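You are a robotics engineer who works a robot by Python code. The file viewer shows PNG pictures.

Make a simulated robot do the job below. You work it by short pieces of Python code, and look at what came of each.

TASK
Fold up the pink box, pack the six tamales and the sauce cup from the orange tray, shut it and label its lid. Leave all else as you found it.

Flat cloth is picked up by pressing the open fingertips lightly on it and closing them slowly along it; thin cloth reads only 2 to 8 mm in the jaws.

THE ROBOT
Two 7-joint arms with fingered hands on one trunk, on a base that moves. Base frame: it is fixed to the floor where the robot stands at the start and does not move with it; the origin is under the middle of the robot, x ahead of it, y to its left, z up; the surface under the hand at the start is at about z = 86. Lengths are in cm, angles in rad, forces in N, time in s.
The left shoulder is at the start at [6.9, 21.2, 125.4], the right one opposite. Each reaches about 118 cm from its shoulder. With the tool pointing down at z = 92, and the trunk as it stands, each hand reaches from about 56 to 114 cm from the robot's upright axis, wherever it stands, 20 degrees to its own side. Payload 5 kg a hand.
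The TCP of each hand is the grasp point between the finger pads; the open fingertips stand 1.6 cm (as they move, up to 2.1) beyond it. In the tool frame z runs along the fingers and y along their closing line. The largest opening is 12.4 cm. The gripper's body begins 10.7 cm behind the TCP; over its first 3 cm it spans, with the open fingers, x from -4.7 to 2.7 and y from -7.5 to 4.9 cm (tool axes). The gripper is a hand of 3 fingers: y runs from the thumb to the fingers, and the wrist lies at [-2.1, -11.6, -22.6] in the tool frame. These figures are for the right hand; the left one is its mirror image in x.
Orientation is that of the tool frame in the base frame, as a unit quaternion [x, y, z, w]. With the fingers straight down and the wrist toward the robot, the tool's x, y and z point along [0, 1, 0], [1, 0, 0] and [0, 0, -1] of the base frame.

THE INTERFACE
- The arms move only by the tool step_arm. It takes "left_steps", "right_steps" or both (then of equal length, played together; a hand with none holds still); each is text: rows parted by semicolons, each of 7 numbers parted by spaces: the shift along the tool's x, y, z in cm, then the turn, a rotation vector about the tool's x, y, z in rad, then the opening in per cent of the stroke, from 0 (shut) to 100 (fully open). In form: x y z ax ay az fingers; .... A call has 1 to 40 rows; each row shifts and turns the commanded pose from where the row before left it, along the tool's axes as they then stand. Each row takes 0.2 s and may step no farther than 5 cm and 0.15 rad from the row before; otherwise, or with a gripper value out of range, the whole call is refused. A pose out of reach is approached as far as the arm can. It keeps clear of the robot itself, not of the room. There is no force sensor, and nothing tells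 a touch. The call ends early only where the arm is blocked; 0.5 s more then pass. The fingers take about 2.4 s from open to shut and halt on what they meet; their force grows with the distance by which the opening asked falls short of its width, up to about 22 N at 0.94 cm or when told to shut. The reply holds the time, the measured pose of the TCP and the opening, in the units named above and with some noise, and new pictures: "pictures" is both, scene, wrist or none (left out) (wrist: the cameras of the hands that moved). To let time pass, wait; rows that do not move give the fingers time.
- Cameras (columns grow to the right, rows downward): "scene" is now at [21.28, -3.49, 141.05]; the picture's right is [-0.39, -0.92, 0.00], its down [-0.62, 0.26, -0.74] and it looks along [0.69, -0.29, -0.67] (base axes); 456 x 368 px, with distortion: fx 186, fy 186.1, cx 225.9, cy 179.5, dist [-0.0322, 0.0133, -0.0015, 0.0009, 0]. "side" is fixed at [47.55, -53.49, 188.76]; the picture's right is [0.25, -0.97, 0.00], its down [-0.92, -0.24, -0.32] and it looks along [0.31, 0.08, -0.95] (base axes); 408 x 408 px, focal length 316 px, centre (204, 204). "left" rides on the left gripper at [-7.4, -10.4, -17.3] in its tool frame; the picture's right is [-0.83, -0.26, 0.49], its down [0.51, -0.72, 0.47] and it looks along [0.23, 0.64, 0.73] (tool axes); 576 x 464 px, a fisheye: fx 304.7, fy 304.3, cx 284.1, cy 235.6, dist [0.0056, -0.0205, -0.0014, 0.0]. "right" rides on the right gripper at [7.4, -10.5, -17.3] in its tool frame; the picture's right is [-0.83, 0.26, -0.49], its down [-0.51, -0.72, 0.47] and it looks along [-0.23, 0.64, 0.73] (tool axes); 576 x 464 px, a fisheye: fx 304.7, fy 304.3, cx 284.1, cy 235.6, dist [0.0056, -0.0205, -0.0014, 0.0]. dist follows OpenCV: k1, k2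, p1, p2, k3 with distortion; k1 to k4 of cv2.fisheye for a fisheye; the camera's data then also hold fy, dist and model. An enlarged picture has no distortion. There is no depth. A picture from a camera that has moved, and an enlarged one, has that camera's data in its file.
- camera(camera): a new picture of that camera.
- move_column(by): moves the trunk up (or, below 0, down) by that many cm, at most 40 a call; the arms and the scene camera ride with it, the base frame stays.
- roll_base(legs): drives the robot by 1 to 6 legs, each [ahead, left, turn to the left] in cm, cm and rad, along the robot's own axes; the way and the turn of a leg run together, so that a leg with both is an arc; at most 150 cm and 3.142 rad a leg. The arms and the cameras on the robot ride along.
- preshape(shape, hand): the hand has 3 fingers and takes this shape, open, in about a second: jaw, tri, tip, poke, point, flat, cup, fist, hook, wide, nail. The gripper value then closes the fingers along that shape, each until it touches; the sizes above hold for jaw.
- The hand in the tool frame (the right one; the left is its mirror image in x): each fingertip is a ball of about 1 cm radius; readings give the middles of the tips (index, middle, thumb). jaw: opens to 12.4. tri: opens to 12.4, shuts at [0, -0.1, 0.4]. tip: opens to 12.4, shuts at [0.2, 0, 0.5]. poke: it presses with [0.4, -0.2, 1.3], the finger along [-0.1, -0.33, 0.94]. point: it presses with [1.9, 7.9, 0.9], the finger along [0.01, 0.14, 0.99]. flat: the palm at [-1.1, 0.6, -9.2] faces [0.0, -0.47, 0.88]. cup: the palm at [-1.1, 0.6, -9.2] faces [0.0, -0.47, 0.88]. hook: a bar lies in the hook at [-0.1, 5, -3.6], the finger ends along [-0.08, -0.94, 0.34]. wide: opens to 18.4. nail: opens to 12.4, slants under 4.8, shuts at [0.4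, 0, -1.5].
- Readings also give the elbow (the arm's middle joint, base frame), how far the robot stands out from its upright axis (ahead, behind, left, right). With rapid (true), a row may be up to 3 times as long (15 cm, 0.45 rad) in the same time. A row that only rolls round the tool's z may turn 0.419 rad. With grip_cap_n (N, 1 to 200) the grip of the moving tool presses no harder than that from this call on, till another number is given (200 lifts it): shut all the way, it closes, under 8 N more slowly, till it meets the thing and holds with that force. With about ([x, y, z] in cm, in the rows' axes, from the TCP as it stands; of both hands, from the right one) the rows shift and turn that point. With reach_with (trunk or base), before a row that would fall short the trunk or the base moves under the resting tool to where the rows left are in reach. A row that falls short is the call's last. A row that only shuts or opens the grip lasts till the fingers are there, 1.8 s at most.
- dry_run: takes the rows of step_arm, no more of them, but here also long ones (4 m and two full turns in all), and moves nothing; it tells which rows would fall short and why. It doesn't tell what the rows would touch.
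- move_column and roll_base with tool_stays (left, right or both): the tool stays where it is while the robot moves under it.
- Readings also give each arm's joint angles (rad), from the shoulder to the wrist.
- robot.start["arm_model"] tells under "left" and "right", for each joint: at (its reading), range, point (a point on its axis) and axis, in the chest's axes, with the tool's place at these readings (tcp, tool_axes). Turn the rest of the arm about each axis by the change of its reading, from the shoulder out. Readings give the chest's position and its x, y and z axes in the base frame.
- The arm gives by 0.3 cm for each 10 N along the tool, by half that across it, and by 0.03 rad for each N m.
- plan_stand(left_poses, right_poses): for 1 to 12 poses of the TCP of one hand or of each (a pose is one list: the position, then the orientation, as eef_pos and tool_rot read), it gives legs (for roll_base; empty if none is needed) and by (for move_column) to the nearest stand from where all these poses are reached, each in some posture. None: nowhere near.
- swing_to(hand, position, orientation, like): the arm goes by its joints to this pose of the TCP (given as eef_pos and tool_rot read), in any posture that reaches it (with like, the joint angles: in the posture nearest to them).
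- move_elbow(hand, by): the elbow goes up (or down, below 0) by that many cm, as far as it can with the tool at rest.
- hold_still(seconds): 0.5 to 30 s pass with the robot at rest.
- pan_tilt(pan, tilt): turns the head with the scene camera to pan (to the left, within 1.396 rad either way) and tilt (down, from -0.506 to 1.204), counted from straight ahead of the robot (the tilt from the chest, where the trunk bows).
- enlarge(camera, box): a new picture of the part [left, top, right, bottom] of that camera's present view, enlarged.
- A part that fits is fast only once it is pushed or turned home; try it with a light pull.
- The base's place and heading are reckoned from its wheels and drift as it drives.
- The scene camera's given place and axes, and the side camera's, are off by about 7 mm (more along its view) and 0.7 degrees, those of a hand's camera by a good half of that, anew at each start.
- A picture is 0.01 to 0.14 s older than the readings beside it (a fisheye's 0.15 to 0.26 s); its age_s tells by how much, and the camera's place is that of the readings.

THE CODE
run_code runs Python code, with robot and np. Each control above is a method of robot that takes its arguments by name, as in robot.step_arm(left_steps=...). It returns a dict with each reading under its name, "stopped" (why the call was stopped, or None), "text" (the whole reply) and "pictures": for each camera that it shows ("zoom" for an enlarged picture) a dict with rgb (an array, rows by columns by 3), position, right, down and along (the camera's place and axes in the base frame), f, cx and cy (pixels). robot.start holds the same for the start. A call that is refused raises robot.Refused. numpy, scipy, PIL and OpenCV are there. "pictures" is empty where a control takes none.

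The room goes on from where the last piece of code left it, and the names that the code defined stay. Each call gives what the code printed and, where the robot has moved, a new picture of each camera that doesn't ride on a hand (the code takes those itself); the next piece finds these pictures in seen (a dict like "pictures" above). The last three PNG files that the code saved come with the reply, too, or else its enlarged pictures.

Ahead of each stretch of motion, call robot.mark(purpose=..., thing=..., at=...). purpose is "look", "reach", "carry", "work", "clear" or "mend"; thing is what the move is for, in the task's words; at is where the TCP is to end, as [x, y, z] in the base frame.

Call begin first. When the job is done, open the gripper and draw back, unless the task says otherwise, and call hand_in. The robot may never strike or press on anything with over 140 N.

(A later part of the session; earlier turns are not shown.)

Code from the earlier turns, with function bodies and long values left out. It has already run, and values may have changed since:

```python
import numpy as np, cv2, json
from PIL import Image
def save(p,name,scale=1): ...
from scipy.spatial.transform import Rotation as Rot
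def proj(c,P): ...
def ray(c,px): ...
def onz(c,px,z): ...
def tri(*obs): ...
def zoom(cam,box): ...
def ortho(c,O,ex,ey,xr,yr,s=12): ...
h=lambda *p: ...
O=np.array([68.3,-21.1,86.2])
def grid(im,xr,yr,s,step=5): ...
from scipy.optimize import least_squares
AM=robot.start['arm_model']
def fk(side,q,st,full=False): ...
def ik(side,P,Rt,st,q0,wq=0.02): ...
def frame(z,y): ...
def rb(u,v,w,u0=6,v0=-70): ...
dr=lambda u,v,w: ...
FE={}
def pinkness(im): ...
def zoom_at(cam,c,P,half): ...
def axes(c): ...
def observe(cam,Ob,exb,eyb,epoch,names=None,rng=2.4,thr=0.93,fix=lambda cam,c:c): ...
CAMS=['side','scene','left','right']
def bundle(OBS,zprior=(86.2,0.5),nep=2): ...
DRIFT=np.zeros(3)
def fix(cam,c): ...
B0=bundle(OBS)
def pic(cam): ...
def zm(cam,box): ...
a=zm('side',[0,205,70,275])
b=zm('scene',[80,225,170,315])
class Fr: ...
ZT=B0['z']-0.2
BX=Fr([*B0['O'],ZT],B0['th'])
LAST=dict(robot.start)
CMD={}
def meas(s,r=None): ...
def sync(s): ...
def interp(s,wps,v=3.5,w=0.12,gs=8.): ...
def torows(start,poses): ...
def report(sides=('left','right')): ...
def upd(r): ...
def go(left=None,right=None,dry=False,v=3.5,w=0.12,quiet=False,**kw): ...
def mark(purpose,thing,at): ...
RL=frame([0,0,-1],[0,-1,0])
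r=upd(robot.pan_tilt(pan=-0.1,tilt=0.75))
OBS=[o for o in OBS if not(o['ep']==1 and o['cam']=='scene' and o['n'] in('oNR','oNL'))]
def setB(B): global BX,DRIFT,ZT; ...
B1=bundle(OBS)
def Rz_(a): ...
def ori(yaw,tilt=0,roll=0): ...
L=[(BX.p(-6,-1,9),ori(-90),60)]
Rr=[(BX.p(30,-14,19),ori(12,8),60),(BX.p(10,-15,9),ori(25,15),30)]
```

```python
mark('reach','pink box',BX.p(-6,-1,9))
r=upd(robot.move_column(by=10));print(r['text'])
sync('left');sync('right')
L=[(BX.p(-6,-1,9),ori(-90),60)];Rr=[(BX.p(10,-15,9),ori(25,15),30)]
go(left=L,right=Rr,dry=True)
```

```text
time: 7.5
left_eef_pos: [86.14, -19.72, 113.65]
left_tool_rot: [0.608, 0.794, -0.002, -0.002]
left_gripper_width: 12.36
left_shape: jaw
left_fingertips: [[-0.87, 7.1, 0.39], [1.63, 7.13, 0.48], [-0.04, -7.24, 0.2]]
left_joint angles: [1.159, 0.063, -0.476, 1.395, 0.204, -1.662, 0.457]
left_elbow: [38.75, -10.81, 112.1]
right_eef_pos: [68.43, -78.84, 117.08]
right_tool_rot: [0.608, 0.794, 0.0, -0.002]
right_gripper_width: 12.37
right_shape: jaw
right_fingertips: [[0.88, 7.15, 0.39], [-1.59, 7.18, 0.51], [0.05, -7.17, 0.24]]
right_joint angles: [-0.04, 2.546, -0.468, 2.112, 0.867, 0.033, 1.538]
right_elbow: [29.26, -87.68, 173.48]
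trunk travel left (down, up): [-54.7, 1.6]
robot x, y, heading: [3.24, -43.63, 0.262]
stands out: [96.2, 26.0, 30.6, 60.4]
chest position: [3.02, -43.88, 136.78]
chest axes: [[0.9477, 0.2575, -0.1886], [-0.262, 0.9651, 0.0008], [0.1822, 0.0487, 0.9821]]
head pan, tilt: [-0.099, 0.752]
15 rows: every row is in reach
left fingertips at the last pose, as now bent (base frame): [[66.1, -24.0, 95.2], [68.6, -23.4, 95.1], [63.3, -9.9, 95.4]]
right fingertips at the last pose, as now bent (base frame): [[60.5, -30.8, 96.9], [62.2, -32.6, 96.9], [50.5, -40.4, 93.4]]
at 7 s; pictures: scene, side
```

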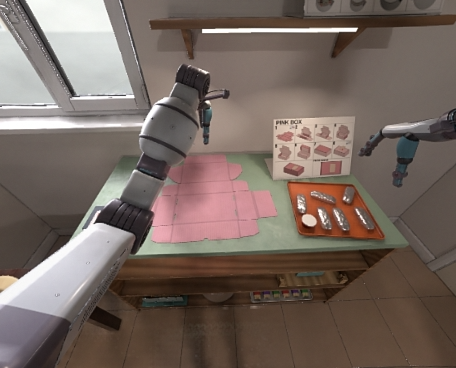

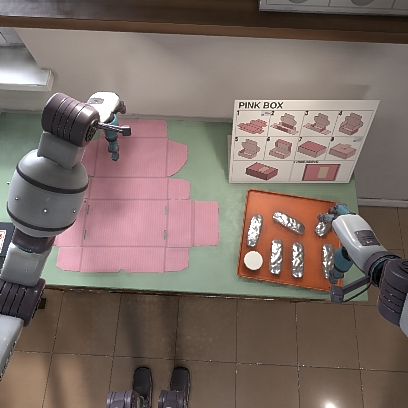

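```python
for cam in ['scene','right']:
    OBS+=observe(cam,BX.p(0,0,0.2),BX.R[:,0],BX.R[:,1],1,thr=0.95,rng=0.9,fix=fix)
mark('reach','pink box front wall',BX.p(10,-15,9))
r=upd(robot.preshape(shape='nail',hand='right'));print(r['right_fingertips'],r['right_gripper_width'])
r=go(left=L,right=Rr);print(r['text'])
for cam in ['left','right']:
    OBS+=observe(cam,BX.p(0,0,0.2),BX.R[:,0],BX.R[:,1],1,thr=0.95,rng=0.9,fix=fix)
B1=bundle(OBS);setB(B1)
save(np.hstack([pic('left')['rgb'],pic('right')['rgb']]),'a.png',1.5)
```

```text
scene [('inFR', (-0.2, -0.0)), ('slNR', (-0.1, 0.0)), ('slFR', (-0.1, -0.0)), ('earFR', (-0.2, -0.1)), ('flAR', (-0.1, -0.2)), ('flBR', (-0.2, -0.2)), ('lidCR', (-0.1, -0.3)), ('notchR', (-0.1, -0.1)), ('tuckR', (-0.1, -0.2)), ('oNR', (-0.2, 0.1)), ('oFR', (-0.2, -0.0)), ('slNL', (0.1, 0.1)), ('slFL', (0.1, -0.0)), ('earNL', (0.1, 0.1)), ('lidCL', (0.2, -0.3)), ('notchL', (0.1, -0.1)), ('thumb', (-0.1, 0.1))]
right [('inFR', (0.1, -0.6)), ('slNR', (0.3, -0.3)), ('slFR', (0.4, -0.5)), ('earFR', (0.3, -0.7)), ('flBR', (0.4, -0.9)), ('notchR', (0.5, -0.8)), ('oNR', (0.2, -0.2)), ('oFR', (0.3, -0.6)), ('notchL', (0.9, -0.8))]
[[-0.02, 7.03, 0.34], [-1.3, -0.28, -5.05], [0.05, -7.17, 0.24]] 11.64
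left tcp [-5.87 -1.18  9.46] err [ 0.13 -0.18  0.46] rot [0.008, -0.001, -0.001] w 7.63 elbow [-37.07 -36.29  18.45] q [ 0.87  0.47 -0.56  1.58  1.28 -1.57 -0.93]
right tcp [ 10.08 -15.13   9.08] err [ 0.08 -0.13  0.08] rot [0.001, -0.004, -0.001] w 3.89 elbow [ 53.21 -27.69  55.99] q [-1.17  2.46  0.68  2.32  0.01 -0.99  1.98]
time: 12.3
left_eef_pos: [65.07, -17.0, 95.75]
left_tool_rot: [0.992, 0.13, 0.004, 0.0]
left_gripper_width: 7.63
left_shape: jaw
left_fingertips: [[-0.84, 4.73, 0.54], [1.51, 4.61, 0.47], [-0.06, -4.74, 0.38]]
left_joint angles: [0.873, 0.466, -0.562, 1.585, 1.285, -1.567, -0.93]
left_elbow: [23.09, 4.06, 104.74]
right_eef_pos: [55.72, -36.01, 95.37]
right_tool_rot: [0.419, 0.898, 0.117, 0.057]
right_gripper_width: 3.89
right_shape: nail
right_fingertips: [[0.4, 2.79, -1.56], [-1.2, -0.38, -5.72], [0.24, -2.93, -1.59]]
right_joint angles: [-1.166, 2.461, 0.681, 2.323, 0.005, -0.988, 1.983]
right_elbow: [54.74, -80.93, 142.28]
left joints allow a turn about the tool's z of: [2.443, -2.793]
right joints allow a turn about the tool's z of: [0.175, -2.269]
trunk travel left (down, up): [-54.7, 1.6]
robot x, y, heading: [3.24, -43.63, 0.262]
stands out: [74.5, 26.0, 50.3, 58.9]
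chest position: [2.66, -43.9, 136.94]
chest axes: [[0.9487, 0.2575, -0.1835], [-0.2618, 0.9651, 0.0005], [0.1772, 0.0476, 0.983]]
head pan, tilt: [-0.099, 0.752]
left [('inFR', (-0.4, 0.2)), ('slNR', (-0.4, 0.2)), ('oNR', (-0.4, 0.2)), ('slNL', (-0.3, 0.1)), ('slFL', (-0.3, 0.0)), ('earNL', (-0.2, 0.1)), ('lidCL', (-0.3, -0.2)), ('notchL', (-0.2, -0.1)), ('tuckL', (-0.3, -0.3)), ('oNL', (-0.2, 0.1)), ('thumb', (-0.3, 0.2))]
right [('inFR', (-0.4, -0.4)), ('inNL', (0.1, -0.1)), ('inFL', (0.1, -0.1)), ('slNL', (0.0, -0.2)), ('slFL', (-0.0, -0.2)), ('earNL', (0.1, -0.1)), ('flAL', (0.0, -0.2)), ('flBL', (0.0, -0.2)), ('notchL', (0.0, -0.3)), ('oNL', (0.0, -0.1)), ('oFL', (0.0, -0.2)), ('thumb', (-0.1, -0.1))]
rms 0.08470309693336824 z 86.31838531873369 +- 0.16020164324371328 drift [[-0.09655891410549436, -0.25884093006881576, 0.005156594788998641]]
side [ 0.46  0.09 -0.19] [-0.2   0.14 -0.23]
scene [-0.18  0.44  1.12] [ 0.37 -0.51 -0.15]
left [-0.22 -0.55  0.16] [ 0.63  0.26 -0.07]
right [-0.14  0.07 -0.23] [-0.18 -0.07  0.1 ]
scale 0.9972190902492113 th 0.2543156865014606 O 67.89745221028714 -22.03910364680539
at 12 s; pictures: scene, side, a.png
```

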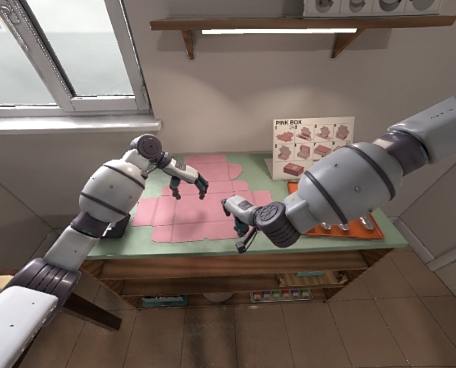

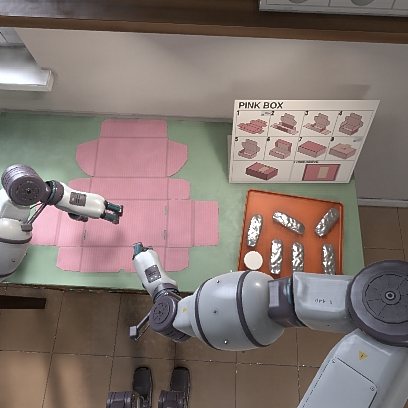

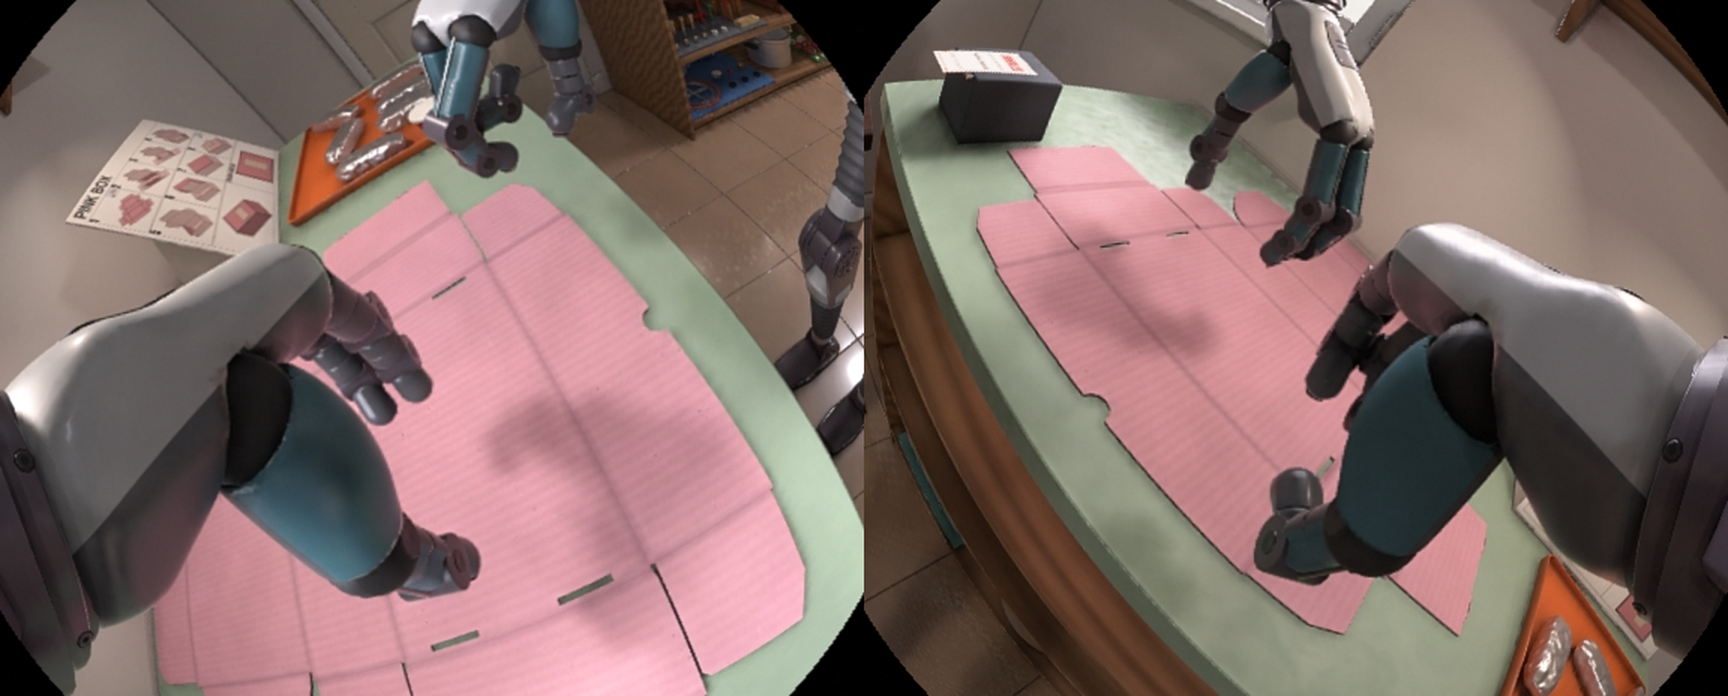

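```python
def rd():
    r=robot.camera(camera='side');upd(r);return r
for i in range(3):
    r=rd();print(r.get('time'),r.get('left_eef_pos'),r.get('right_eef_pos'),r.get('right_fingertips'))
a=zm('left',[270,20,410,130]);b=zm('scene',[210,188,262,236]);c=zm('right',[240,280,340,400])
P,R=meas('right');tips=np.array(LAST['right_fingertips'])@R.T+P
def draw(c,pts,col=(0,255,0),r=3):
    im=c['rgb'].copy()
    for p in proj(c,pts): cv2.circle(im,(int(round(p[0]-.5)),int(round(p[1]-.5))),r,col,-1)
    return im
save(draw(a,tips),'a.png',2);save(draw(b,tips),'b.png',2);save(draw(c,tips),'c.png',1.5)
```

```text
None None None None
None None None None
None None None None
at 12 s; pictures: a.png, b.png, c.png
```

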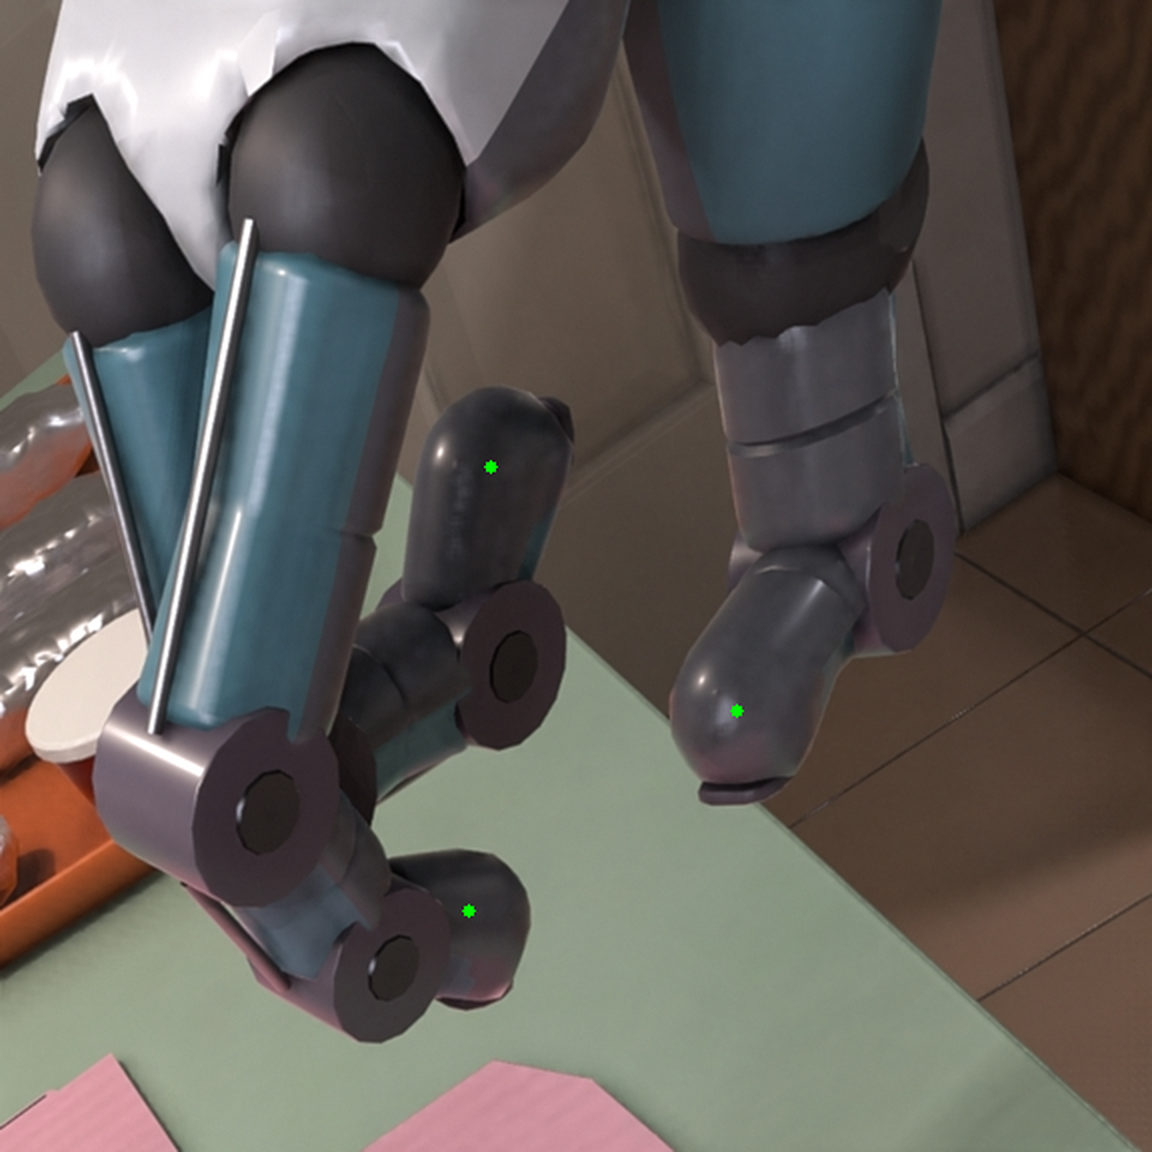

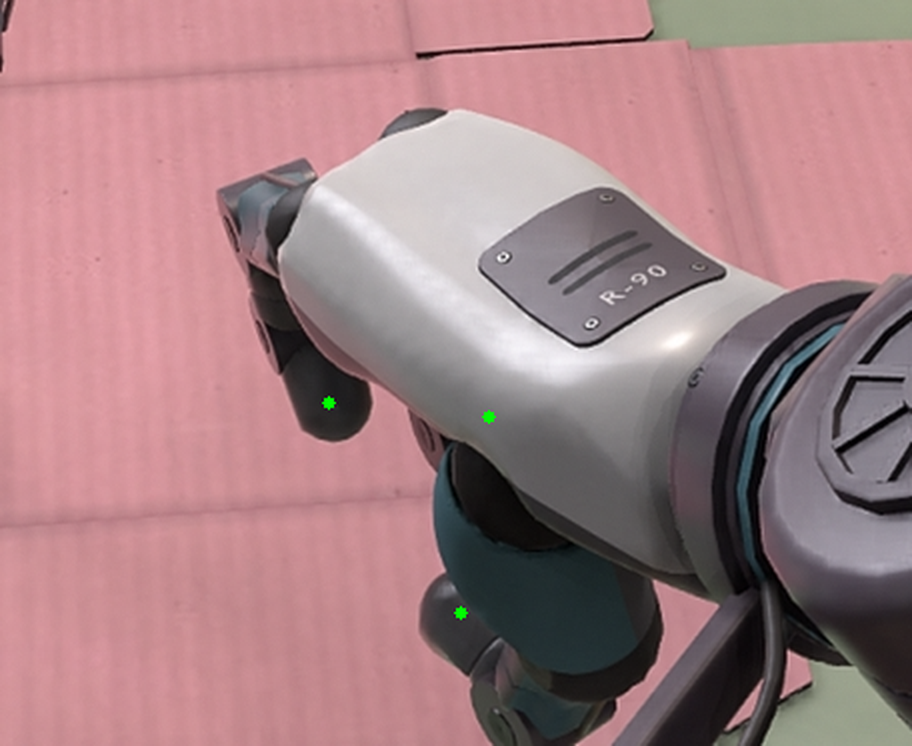

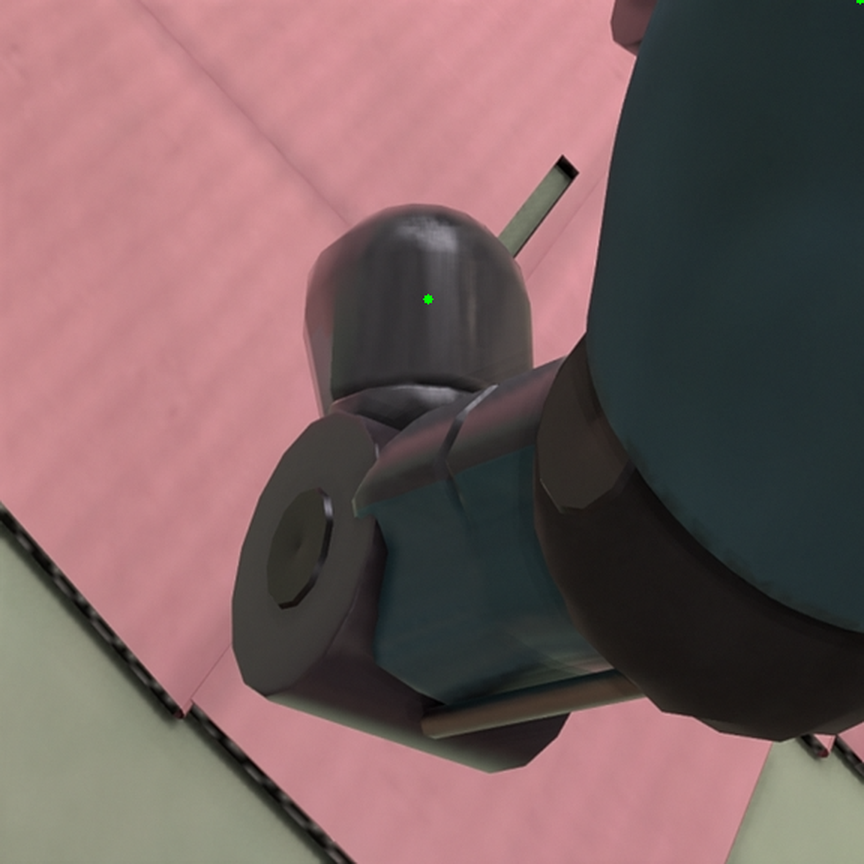

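```python
def totool(X,s='right'):
    P,R=meas(s);return (X-P)@R
X,e=tri((a,h(915,558)),(c,np.array([297,548])/1.5));print('IP face',totool(X),e)
def onplane(c,px,P0,n):
    d=ray(c,px);return c['position']+d*((P0-c['position'])@n)/(d@n)
for px in [(700,795),(725,800),(745,802),(775,790),(795,778)]:
    print(px,[totool(onplane(a,h(*px),P+R[:,0]*x,R[:,0])) for x in (-0.3,0.24,0.8)])
for px in [(395,968),(270,810),(340,160),(468,1008)]:
    print(px,[totool(onplane(a,h(*px),P+R[:,0]*x,R[:,0])) for x in (0.4,1.5)])
print(totool(a['position']))
z=zm('left',[350,75,400,115]);save(z,'a.png',1.5)
```

```text
IP face [ 1.15 -5.8  -2.39] [0.027132223200997566, 0.0271322232009862]
(700, 795) [array([-0.3 , -2.64, -0.5 ]), array([ 0.24, -2.04, -0.82]), array([ 0.8 , -1.41, -1.16])]
(725, 800) [array([-0.3 , -3.16, -0.18]), array([ 0.24, -2.55, -0.51]), array([ 0.8 , -1.91, -0.85])]
(745, 802) [array([-0.3 , -3.59,  0.05]), array([ 0.24, -2.97, -0.28]), array([ 0.8 , -2.32, -0.63])]
(775, 790) [array([-0.3 , -4.28,  0.2 ]), array([ 0.24, -3.63, -0.14]), array([ 0.8 , -2.97, -0.49])]
(795, 778) [array([-0.3 , -4.75,  0.24]), array([ 0.24, -4.09, -0.1 ]), array([ 0.8 , -3.41, -0.46])]
(395, 968) [array([ 0.4 ,  4.23, -1.51]), array([ 1.5 ,  5.12, -2.14])]
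(270, 810) [array([ 0.4 ,  5.6 , -4.26]), array([ 1.5 ,  6.42, -4.73])]
(340, 160) [array([ 0.4 ,  2.65, -9.72]), array([ 1.5 ,  3.63, -9.89])]
(468, 1008) [array([ 0.4 ,  3.12, -0.35]), array([ 1.5 ,  4.08, -1.03])]
[ 20.63  20.72 -12.96]
at 12 s; pictures: a.png
```

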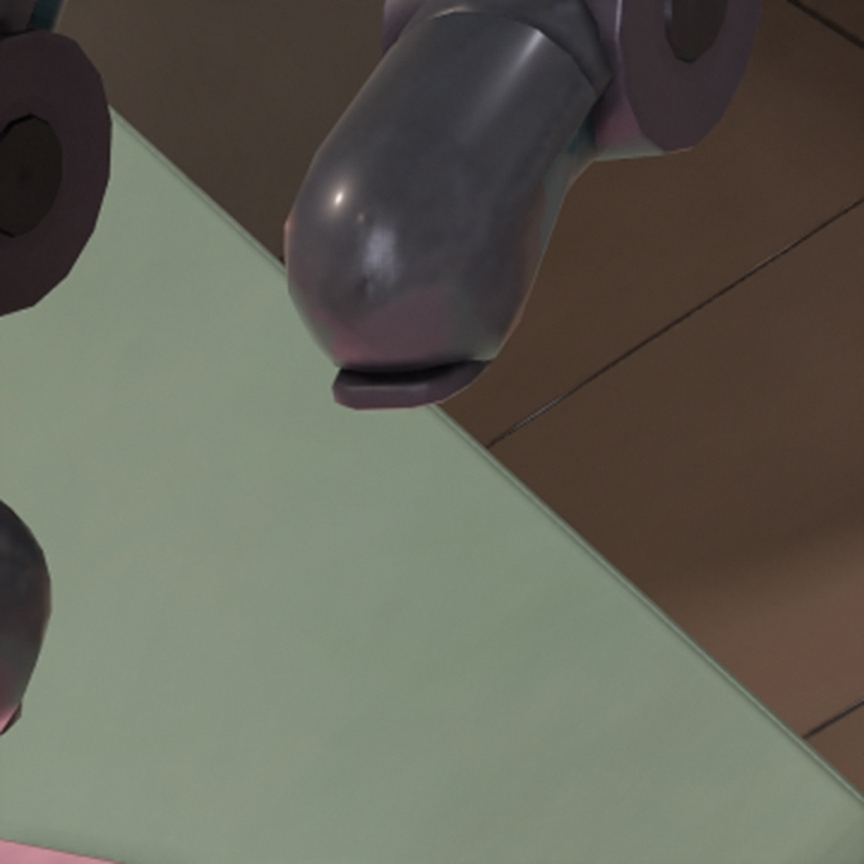

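```python
def rd():
    return upd(robot.hold_still(seconds=0.5))
sync('left');sync('right')
def at(p,R,q=(0,0,0),F=None): return (F or BX).p(p)-R@np.array(q,float)
TN=np.array([0.24,-2.93,-1.59])
Rn=ori(20,5)
L=[(BX.p(-6,-1,2.6),ori(-90),60,3),(BX.p(-6,-1,1.4),None,60,2)]
Rr=[(at((8,-17.8,2.2),Rn,TN),Rn,30,3),(at((8,-17.8,1.0),Rn,TN),Rn,30,2)]
go(left=L,right=Rr,dry=True)
# crease positions
z=zm('side',[60,170,230,280]);im=ortho(z,BX.p(0,0,0.2),BX.R[:,0],BX.R[:,1],(8,34),(-18,20),30)
save(grid(im,(8,34),(-18,20),30,2),'a.png')
```

```text
5 rows: right hand would fall short: row 2, 3, 4, 5 (row 2: joint 1, 2 at its end (1 is at the shoulder); short by 2.9 cm and 0.07 rad; another posture of the arm reaches the last pose; with reach_with the robot looks for a place from which the rows are in reach)
left fingertips at the last pose, as now bent (base frame): [[65.8, -21.4, 86.8], [68.0, -20.7, 86.8], [64.1, -12.0, 87.0]]
right fingertips at the last pose, as now bent (base frame): [[57.3, -31.1, 87.7], [55.3, -34.5, 91.6], [52.7, -34.6, 87.2]]
at 12 s; pictures: scene, side, a.png
```

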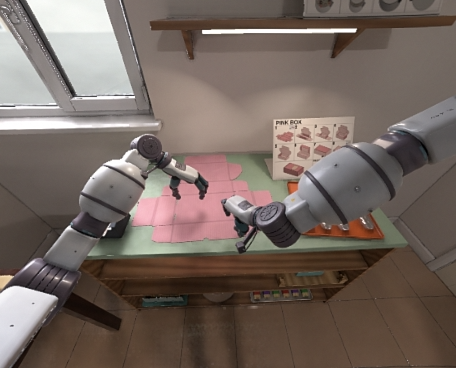

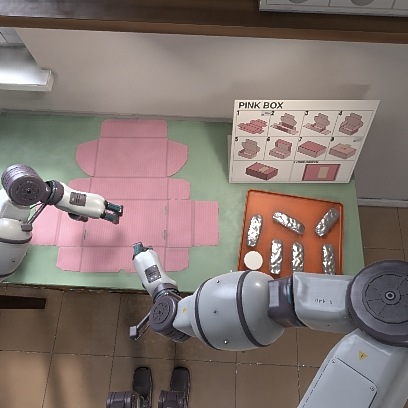

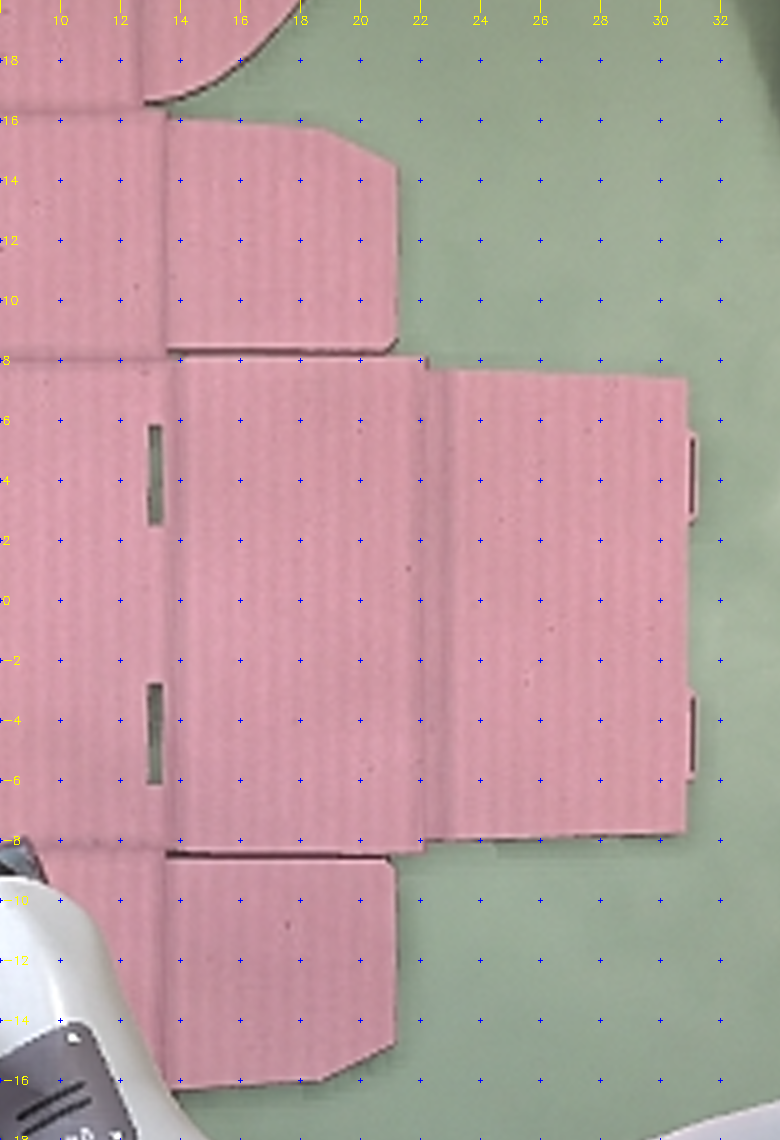

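```python
def ik_el(side,P,Rt,q0,ez):
    rg=np.array(AM[side]['range'])
    def f(q):
        p,r,pts=fk(side,q,LAST,True);return np.r_[(p-P),30*Rot.from_matrix(r@Rt.T).as_rotvec(),0.1*(pts[3][2]-ez),0.01*(q-q0)]
    s=least_squares(f,np.clip(q0,rg[:,0]+1e-3,rg[:,1]-1e-3),bounds=(rg[:,0],rg[:,1]));return s.x,np.linalg.norm(s.fun[:6])
q=np.array(LAST['right_joint angles']);P,R=meas('right')
for ez in range(142,95,-5):
    q,e=ik_el('right',P,R,q,ez);print(ez,q,round(e,2),BX.inv(fk('right',q,LAST,True)[2][3]))
```

```text
142 [-1.15  2.48  0.66  2.32 -0.01 -0.99  2.01] 0.0 [ 52.94 -27.71  56.72]
137 [-1.15  2.47  0.66  2.32 -0.01 -0.98  2.01] 0.02 [ 52.96 -27.72  56.72]
132 [-1.15  2.47  0.66  2.32 -0.01 -0.98  2.01] 0.03 [ 52.99 -27.74  56.71]
127 [-1.15  2.47  0.66  2.32 -0.01 -0.98  2.01] 0.04 [ 53.01 -27.76  56.71]
122 [-1.15  2.47  0.66  2.32 -0.01 -0.98  2.01] 0.06 [ 53.04 -27.77  56.7 ]
117 [-1.15  2.47  0.66  2.32 -0.01 -0.98  2.01] 0.07 [ 53.06 -27.79  56.7 ]
112 [-1.15  2.47  0.66  2.32 -0.01 -0.98  2.01] 0.09 [ 53.09 -27.81  56.7 ]
107 [-1.15  2.47  0.66  2.32 -0.01 -0.98  2.01] 0.1 [ 53.11 -27.82  56.69]
102 [-1.15  2.47  0.66  2.32 -0.01 -0.98  2.01] 0.11 [ 53.13 -27.84  56.69]
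97 [-1.15  2.47  0.66  2.32 -0.01 -0.98  2.01] 0.13 [ 53.16 -27.86  56.69]
at 12 s; pictures: none, as the robot has not moved
```

```python
Pn=at((8,-17.8,8),Rn,TN);q0=np.array(LAST['right_joint angles'])
for ez in range(100,140,6):
    q,e=ik_el('right',Pn,Rn,np.array([1.0,0.9,-1.2,2.2,0.5,-1.2,0.8]),ez);print(ez,q,round(e,2),BX.inv(fk('right',q,LAST,True)[2][3]))
    print('   path',[np.round(BX.inv(fk('right',q0+(q-q0)*t,LAST)[0])).tolist() for t in (.2,.4,.6,.8)])
```

```text
100 [ 0.59  0.6  -0.83  2.23  0.28 -1.4   0.7 ] 0.0 [ 50.15 -47.76  13.88]
   path [[39.0, -9.0, 15.0], [55.0, -15.0, 15.0], [53.0, -20.0, 6.0], [34.0, -18.0, 1.0]]
106 [ 0.78  0.71 -1.05  2.23  0.33 -1.34  0.9 ] 0.0 [ 54.12 -43.23  19.88]
   path [[39.0, -9.0, 16.0], [55.0, -15.0, 15.0], [52.0, -19.0, 7.0], [33.0, -17.0, 2.0]]
112 [ 0.99  0.78 -1.29  2.23  0.35 -1.28  1.07] 0.0 [ 56.28 -39.22  25.88]
   path [[40.0, -9.0, 16.0], [56.0, -15.0, 15.0], [51.0, -19.0, 7.0], [31.0, -16.0, 2.0]]
118 [ 1.21  0.8  -1.53  2.23  0.37 -1.22  1.23] 0.0 [ 57.06 -35.61  31.88]
   path [[41.0, -9.0, 16.0], [56.0, -16.0, 15.0], [50.0, -19.0, 6.0], [29.0, -15.0, 3.0]]
124 [ 1.42  0.79 -1.77  2.23  0.37 -1.16  1.39] 0.0 [ 56.66 -32.35  37.88]
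   path [[42.0, -10.0, 16.0], [57.0, -17.0, 14.0], [48.0, -18.0, 5.0], [25.0, -15.0, 3.0]]
130 [ 1.62  0.74 -2.    2.23  0.37 -1.11  1.56] 0.0 [ 55.13 -29.41  43.88]
   path [[43.0, -10.0, 17.0], [56.0, -17.0, 14.0], [44.0, -18.0, 5.0], [21.0, -15.0, 4.0]]
136 [ 1.8   0.67 -2.2   2.23  0.35 -1.05  1.73] 0.0 [ 52.4  -26.83  49.88]
   path [[45.0, -11.0, 17.0], [56.0, -18.0, 12.0], [40.0, -18.0, 4.0], [16.0, -15.0, 4.0]]
at 12 s; pictures: none, as the robot has not moved
```

```python
from scipy.optimize import minimize
qf,e=ik_el('right',Pn,Rn,np.array([1.0,0.9,-1.2,2.2,0.5,-1.2,0.8]),116)
def legpts(qa,qb,n=9): return np.array([BX.inv(fk('right',qa+(qb-qa)*t,LAST)[0]) for t in np.linspace(0,1,n)])
def dev(p):
    d=p[-1]-p[0];t=np.clip((p-p[0])@d/(d@d),0,1);return np.linalg.norm(p-p[0]-t[:,None]*d,axis=1).max()
def cost(qm):
    a_,b_=legpts(q0,qm),legpts(qm,qf);p=np.vstack([a_,b_])
    need=8+np.clip((p[:,0]-12)*0.4,0,8)
    return np.linalg.norm(np.diff(p,axis=0),axis=1).sum()+10*np.clip(need-p[:,2],0,None).sum()+5*max(0,dev(a_)-14)+5*max(0,dev(b_)-14)+15*np.sum((qm-(q0+qf)/2)**2)
rg=np.array(AM['right']['range'])
s=minimize(cost,(q0+qf)/2,method='Powell',bounds=list(zip(rg[:,0]+.15,rg[:,1]-.1)),options=dict(maxfev=1500));qm=s.x
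print(qf,qm,s.fun);print(legpts(q0,qm),dev(legpts(q0,qm)));print(legpts(qm,qf),dev(legpts(qm,qf)));print(BX.R.T@fk('right',qm,LAST)[1],BX.inv(fk('right',qm,LAST,True)[2][3]))
```

```text
[ 1.13  0.8  -1.45  2.23  0.36 -1.24  1.18] [ 0.36  1.34 -0.46  2.41  0.22 -0.91  1.62] 99.61731695046454
[[ 10.09 -15.23   9.37]
 [ 21.1  -11.    13.4 ]
 [ 30.66  -9.3   17.41]
 [ 38.08  -9.5   20.45]
 [ 42.85 -10.64  22.1 ]
 [ 44.66 -11.78  22.51]
 [ 43.42 -12.23  22.28]
 [ 39.33 -11.78  22.26]
 [ 32.76 -10.76  23.25]] 11.959533769861224
[[ 32.76 -10.76  23.25]
 [ 30.59 -10.69  20.28]
 [ 27.67 -10.73  17.54]
 [ 24.22 -10.94  15.09]
 [ 20.46 -11.36  12.95]
 [ 16.64 -12.01  11.09]
 [ 13.   -12.85   9.46]
 [  9.78 -13.84   8.  ]
 [  7.18 -14.84   6.67]] 2.5881655640450494
[[-0.93  0.24 -0.29]
 [ 0.09  0.89  0.45]
 [ 0.36  0.39 -0.85]] [ 71.52 -60.79  38.8 ]
at 12 s; pictures: none, as the robot has not moved
```

```python
cl=pic('left');cab=[BX.inv(onz(cl,np.array(p)/1.5,0)) for p in [(692,137),(830,65),(612,92)]];print(cab)
def swing(s,P,R,like=None):
    kw=dict(like=[float(x) for x in like]) if like is not None else {}
    r=upd(robot.swing_to(hand=s,position=[float(x) for x in P],orientation=[float(x) for x in Rot.from_matrix(R).as_quat()],**kw))
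    CMD[s]=[np.array(P),R,CMD[s][2]];print(r['stopped']);report([s]);return r
if min(np.hypot(c_[0]-72,c_[1]+61) for c_ in cab)>35:
    mark('reach','pink box front wall',Pn)
    swing('right',*fk('right',qm,LAST),like=qm)
    swing('right',Pn,Rn,like=qf)
    go(left=L,right=Rr,dry=True)
```

```text
[array([ 108.06, -103.8 ,  -86.12]), array([ 106.28, -211.15,  -86.12]), array([ 163.3 , -102.81,  -86.12])]
None
right tcp [ 32.58 -10.72  23.27] err [-0.18  0.04  0.02] rot [0.001, -0.002, 0.004] w 3.77 elbow [ 71.67 -60.76  38.43] q [ 0.34  1.33 -0.43  2.42  0.23 -0.92  1.6 ]
None
right tcp [  7.07 -14.84   6.73] err [-0.11  0.01  0.06] rot [-0.001, -0.001, 0.001] w 3.77 elbow [ 56.42 -37.81  28.57] q [ 1.08  0.79 -1.39  2.24  0.36 -1.26  1.14]
5 rows: every row is in reach
left fingertips at the last pose, as now bent (base frame): [[65.8, -21.4, 86.8], [68.0, -20.7, 86.8], [64.1, -12.1, 87.0]]
right fingertips at the last pose, as now bent (base frame): [[57.3, -31.1, 87.5], [55.3, -34.5, 91.3], [52.7, -34.6, 87.1]]
at 21 s; pictures: scene, side
```

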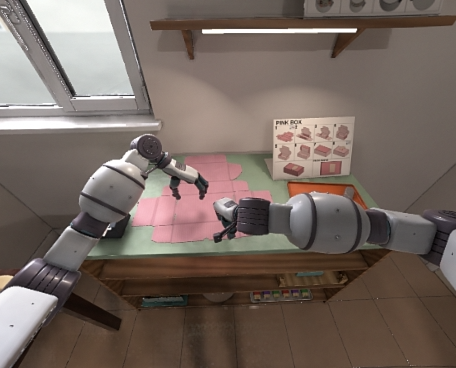

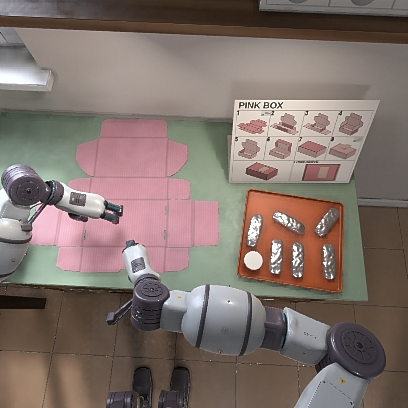

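```python
Rn=ori(10,5)
Rr=[(at((8,-17.8,2.2),Rn,TN),Rn,30,3),(at((8,-17.8,1.0),Rn,TN),Rn,30,2)]
mark('reach','pink box front wall',Rr[-1][0])
r=go(left=L,right=Rr)
def tips(s):
    P,R=meas(s);return np.array(LAST[s+'_fingertips'])@R.T+P
print(BX.inv(tips('left')),BX.inv(tips('right')),LAST['left_fingertips'],LAST['right_fingertips'])
def look(cam,P,half,F=None):
    c=pic(cam);uv=proj(c,(F or BX).p(P))[0];H,W=c['rgb'].shape[:2]
    x=min(max(uv[0],half),W-half);y=min(max(uv[1],half),H-half)
    return zm(cam,[x-half,y-half,x+half,y+half])
def row(*cs,H=576):
    return np.hstack([np.array(Image.fromarray(c['rgb'] if isinstance(c,dict) else c).resize((int((c['rgb'] if isinstance(c,dict) else c).shape[1]*H/(c['rgb'] if isinstance(c,dict) else c).shape[0]),H),Image.LANCZOS)) for c in cs])
save(row(look('left',(8,-16.5,1),40),look('right',(8,-16.5,1),50),H=800),'a.png')
```

```text
left tcp [-6.16 -0.83  1.78] err [-0.16  0.17  0.38] rot [0.001, -0.004, 0.001] w 7.45 elbow [-36.19 -38.33  16.51] q [ 0.81  0.45 -0.59  1.49  1.25 -1.48 -1.04]
right tcp [  7.68 -14.91  -0.34] err [-0.02 -0.16 -0.01] rot [-0.0, 0.004, -0.003] w 3.77 elbow [ 54.99 -39.45  23.84] q [ 0.96  0.74 -1.41  2.15  0.18 -1.31  1.3 ]
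[[ -1.43  -1.67   1.26]
 [ -1.55   0.68   1.33]
 [-10.95  -0.84   1.38]] [[  6.8  -12.35   1.33]
 [  9.03 -15.58   5.26]
 [  8.03 -17.89   1.05]] [[-0.84, 4.73, 0.54], [1.51, 4.61, 0.47], [0.0, -4.79, 0.38]] [[0.44, 2.81, -1.43], [-1.19, -0.4, -5.66], [0.17, -2.87, -1.65]]
at 23 s; pictures: scene, side, a.png
```

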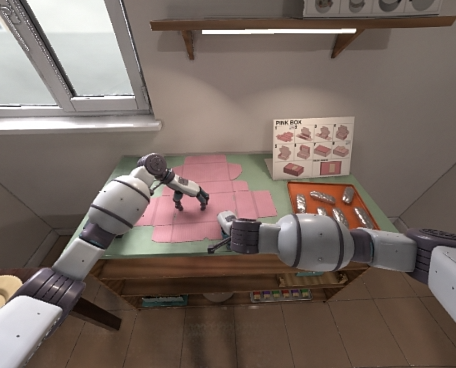

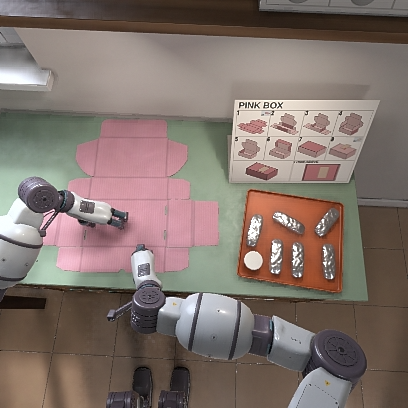

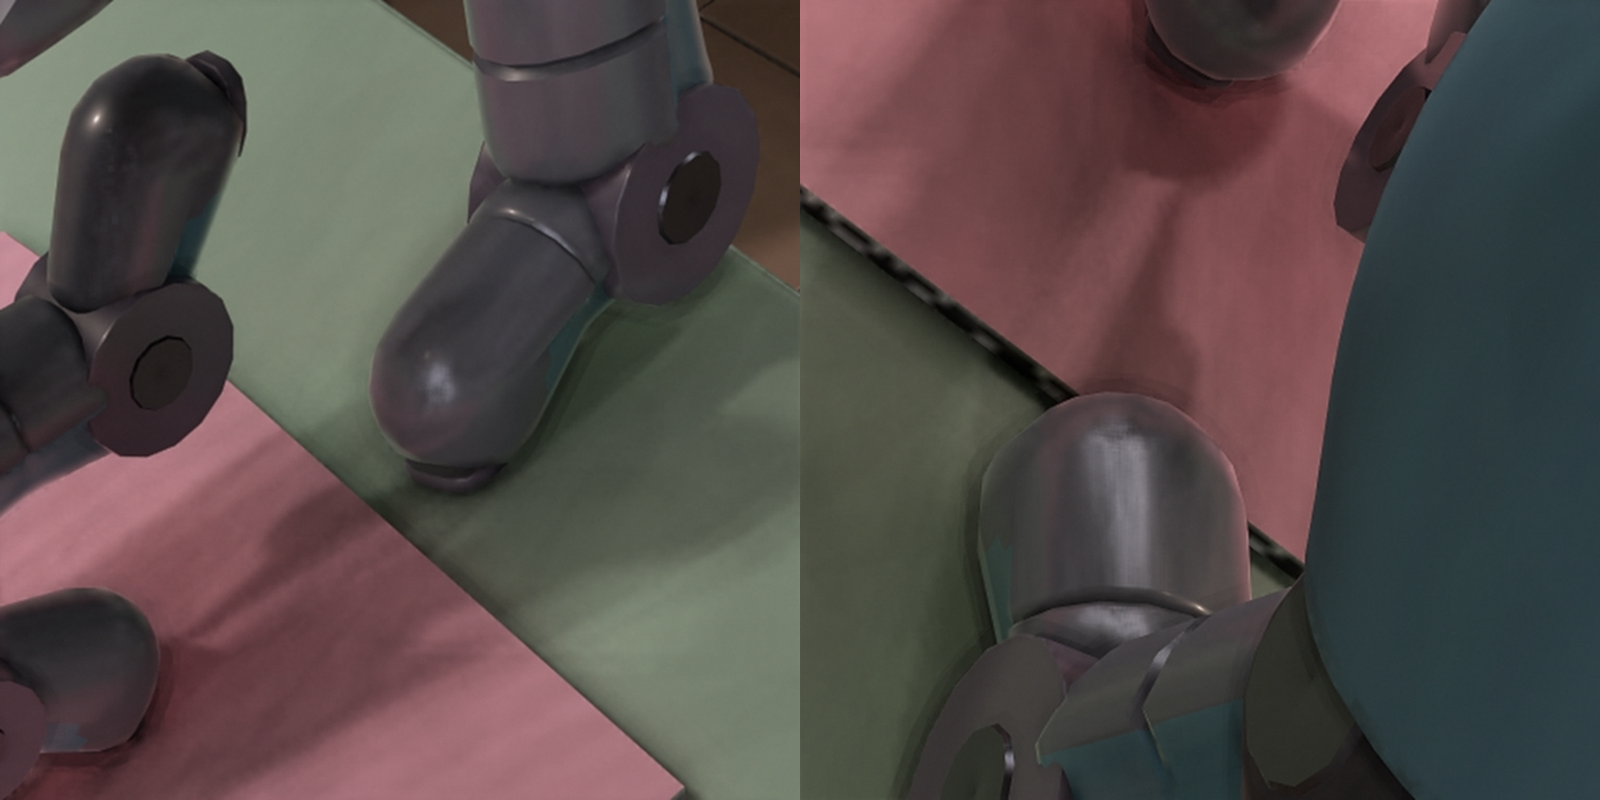

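```python
Rn=ori(10,8);TN=np.array([0.2,-2.9,-1.62])
Rr=[(at((8,-17.6,0.88),Rn,TN),Rn,30,1),(at((8,-16.6,0.88),Rn,TN),Rn,30,3)]
mark('work','pink box front wall',Rr[-1][0])
r=go(right=Rr)
print(BX.inv(tips('right')),LAST['right_fingertips'])
save(row(look('left',(8,-16.5,1),30),look('right',(8,-16.5,1),50),H=800),'a.png')
```

```text
right tcp [  7.81 -13.77  -0.29] err [ 0.15 -0.26  0.03] rot [-0.005, -0.003, 0.0] w 3.83 elbow [ 54.94 -39.24  23.87] q [ 0.96  0.74 -1.41  2.14  0.13 -1.29  1.31]
[[  6.92 -11.29   1.5 ]
 [  9.17 -14.7    5.27]
 [  8.11 -17.     0.9 ]] [[0.44, 2.81, -1.43], [-1.19, -0.4, -5.66], [0.26, -3.05, -1.61]]
at 24 s; pictures: scene, side, a.png
```

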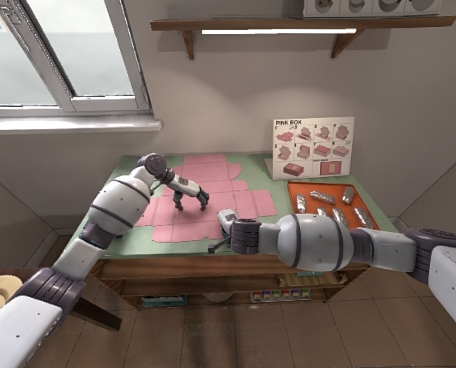

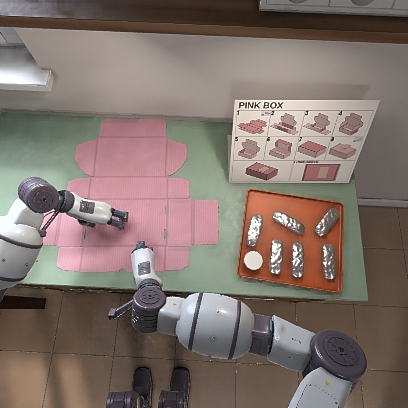

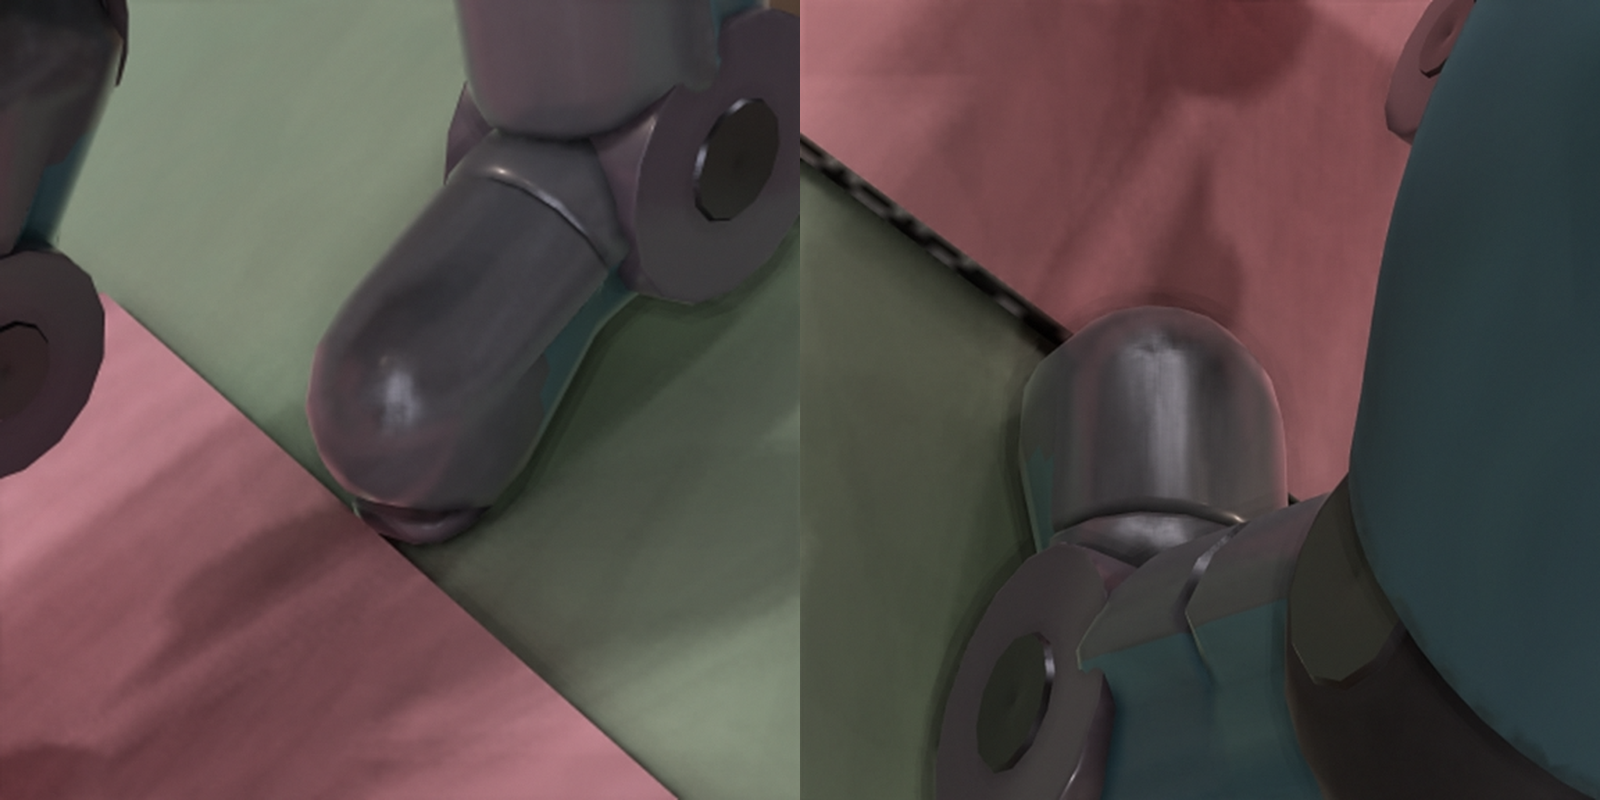

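```python
Rn=ori(10,5)
Rr=[(at((8,-17.4,0.85),Rn,TN),Rn,30,1),(at((8,-17.4,0.55),Rn,TN),Rn,30,1)]
mark('mend','pink box front wall',Rr[-1][0])
r=go(right=Rr)
print(BX.inv(tips('right')),LAST['right_fingertips'])
a=look('left',(8,-16.5,1),30);b=look('right',(8,-16.5,1),50)
save(row(a,b,H=800),'a.png')
def boxfit(cams=('side','scene'),names=None,rng=1.5,thr=0.95):
    A_=[];B_=[];import io,contextlib
    for cam in cams:
        with contextlib.redirect_stdout(io.StringIO()): ob=observe(cam,BX.p(0,0,0.2),BX.R[:,0],BX.R[:,1],9,names=names,rng=rng,thr=thr,fix=fix)
        for o in ob:
            p=FE[o['n']];A_+=[[1,0,-p[1]],[0,1,p[0]]];B_+=list(o['off']+p*(1-B1['scale']))
    A_=np.array(A_);B_=np.array(B_);x=least_squares(lambda x:A_@x-B_,np.zeros(3),loss='soft_l1',f_scale=0.1).x
    print('shift',x[:2],'turn',round(x[2],4),'n',len(B_)//2,'res',np.abs(A_@x-B_).mean().round(3));return x
for cam in CAMS: boxfit((cam,))
```

```text
right tcp [  7.63 -14.33  -0.62] err [-0.04  0.05  0.19] rot [0.004, 0.002, -0.003] w 3.83 elbow [ 54.75 -39.12  23.97] q [ 0.97  0.74 -1.41  2.14  0.18 -1.3   1.3 ]
[[  6.74 -11.78   1.06]
 [  8.97 -15.03   4.98]
 [  7.92 -17.18   0.92]] [[0.44, 2.81, -1.43], [-1.19, -0.4, -5.66], [0.2, -2.7, -1.79]]
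shift [-0.06  0.18] turn 0.0086 n 21 res 0.022
shift [-0.05  0.18] turn 0.0091 n 18 res 0.062
shift [-0.2   0.19] turn 0.0091 n 9 res 0.072
shift [-0.35  0.02] turn 0.0057 n 13 res 0.12
at 25 s; pictures: scene, side, a.png
```

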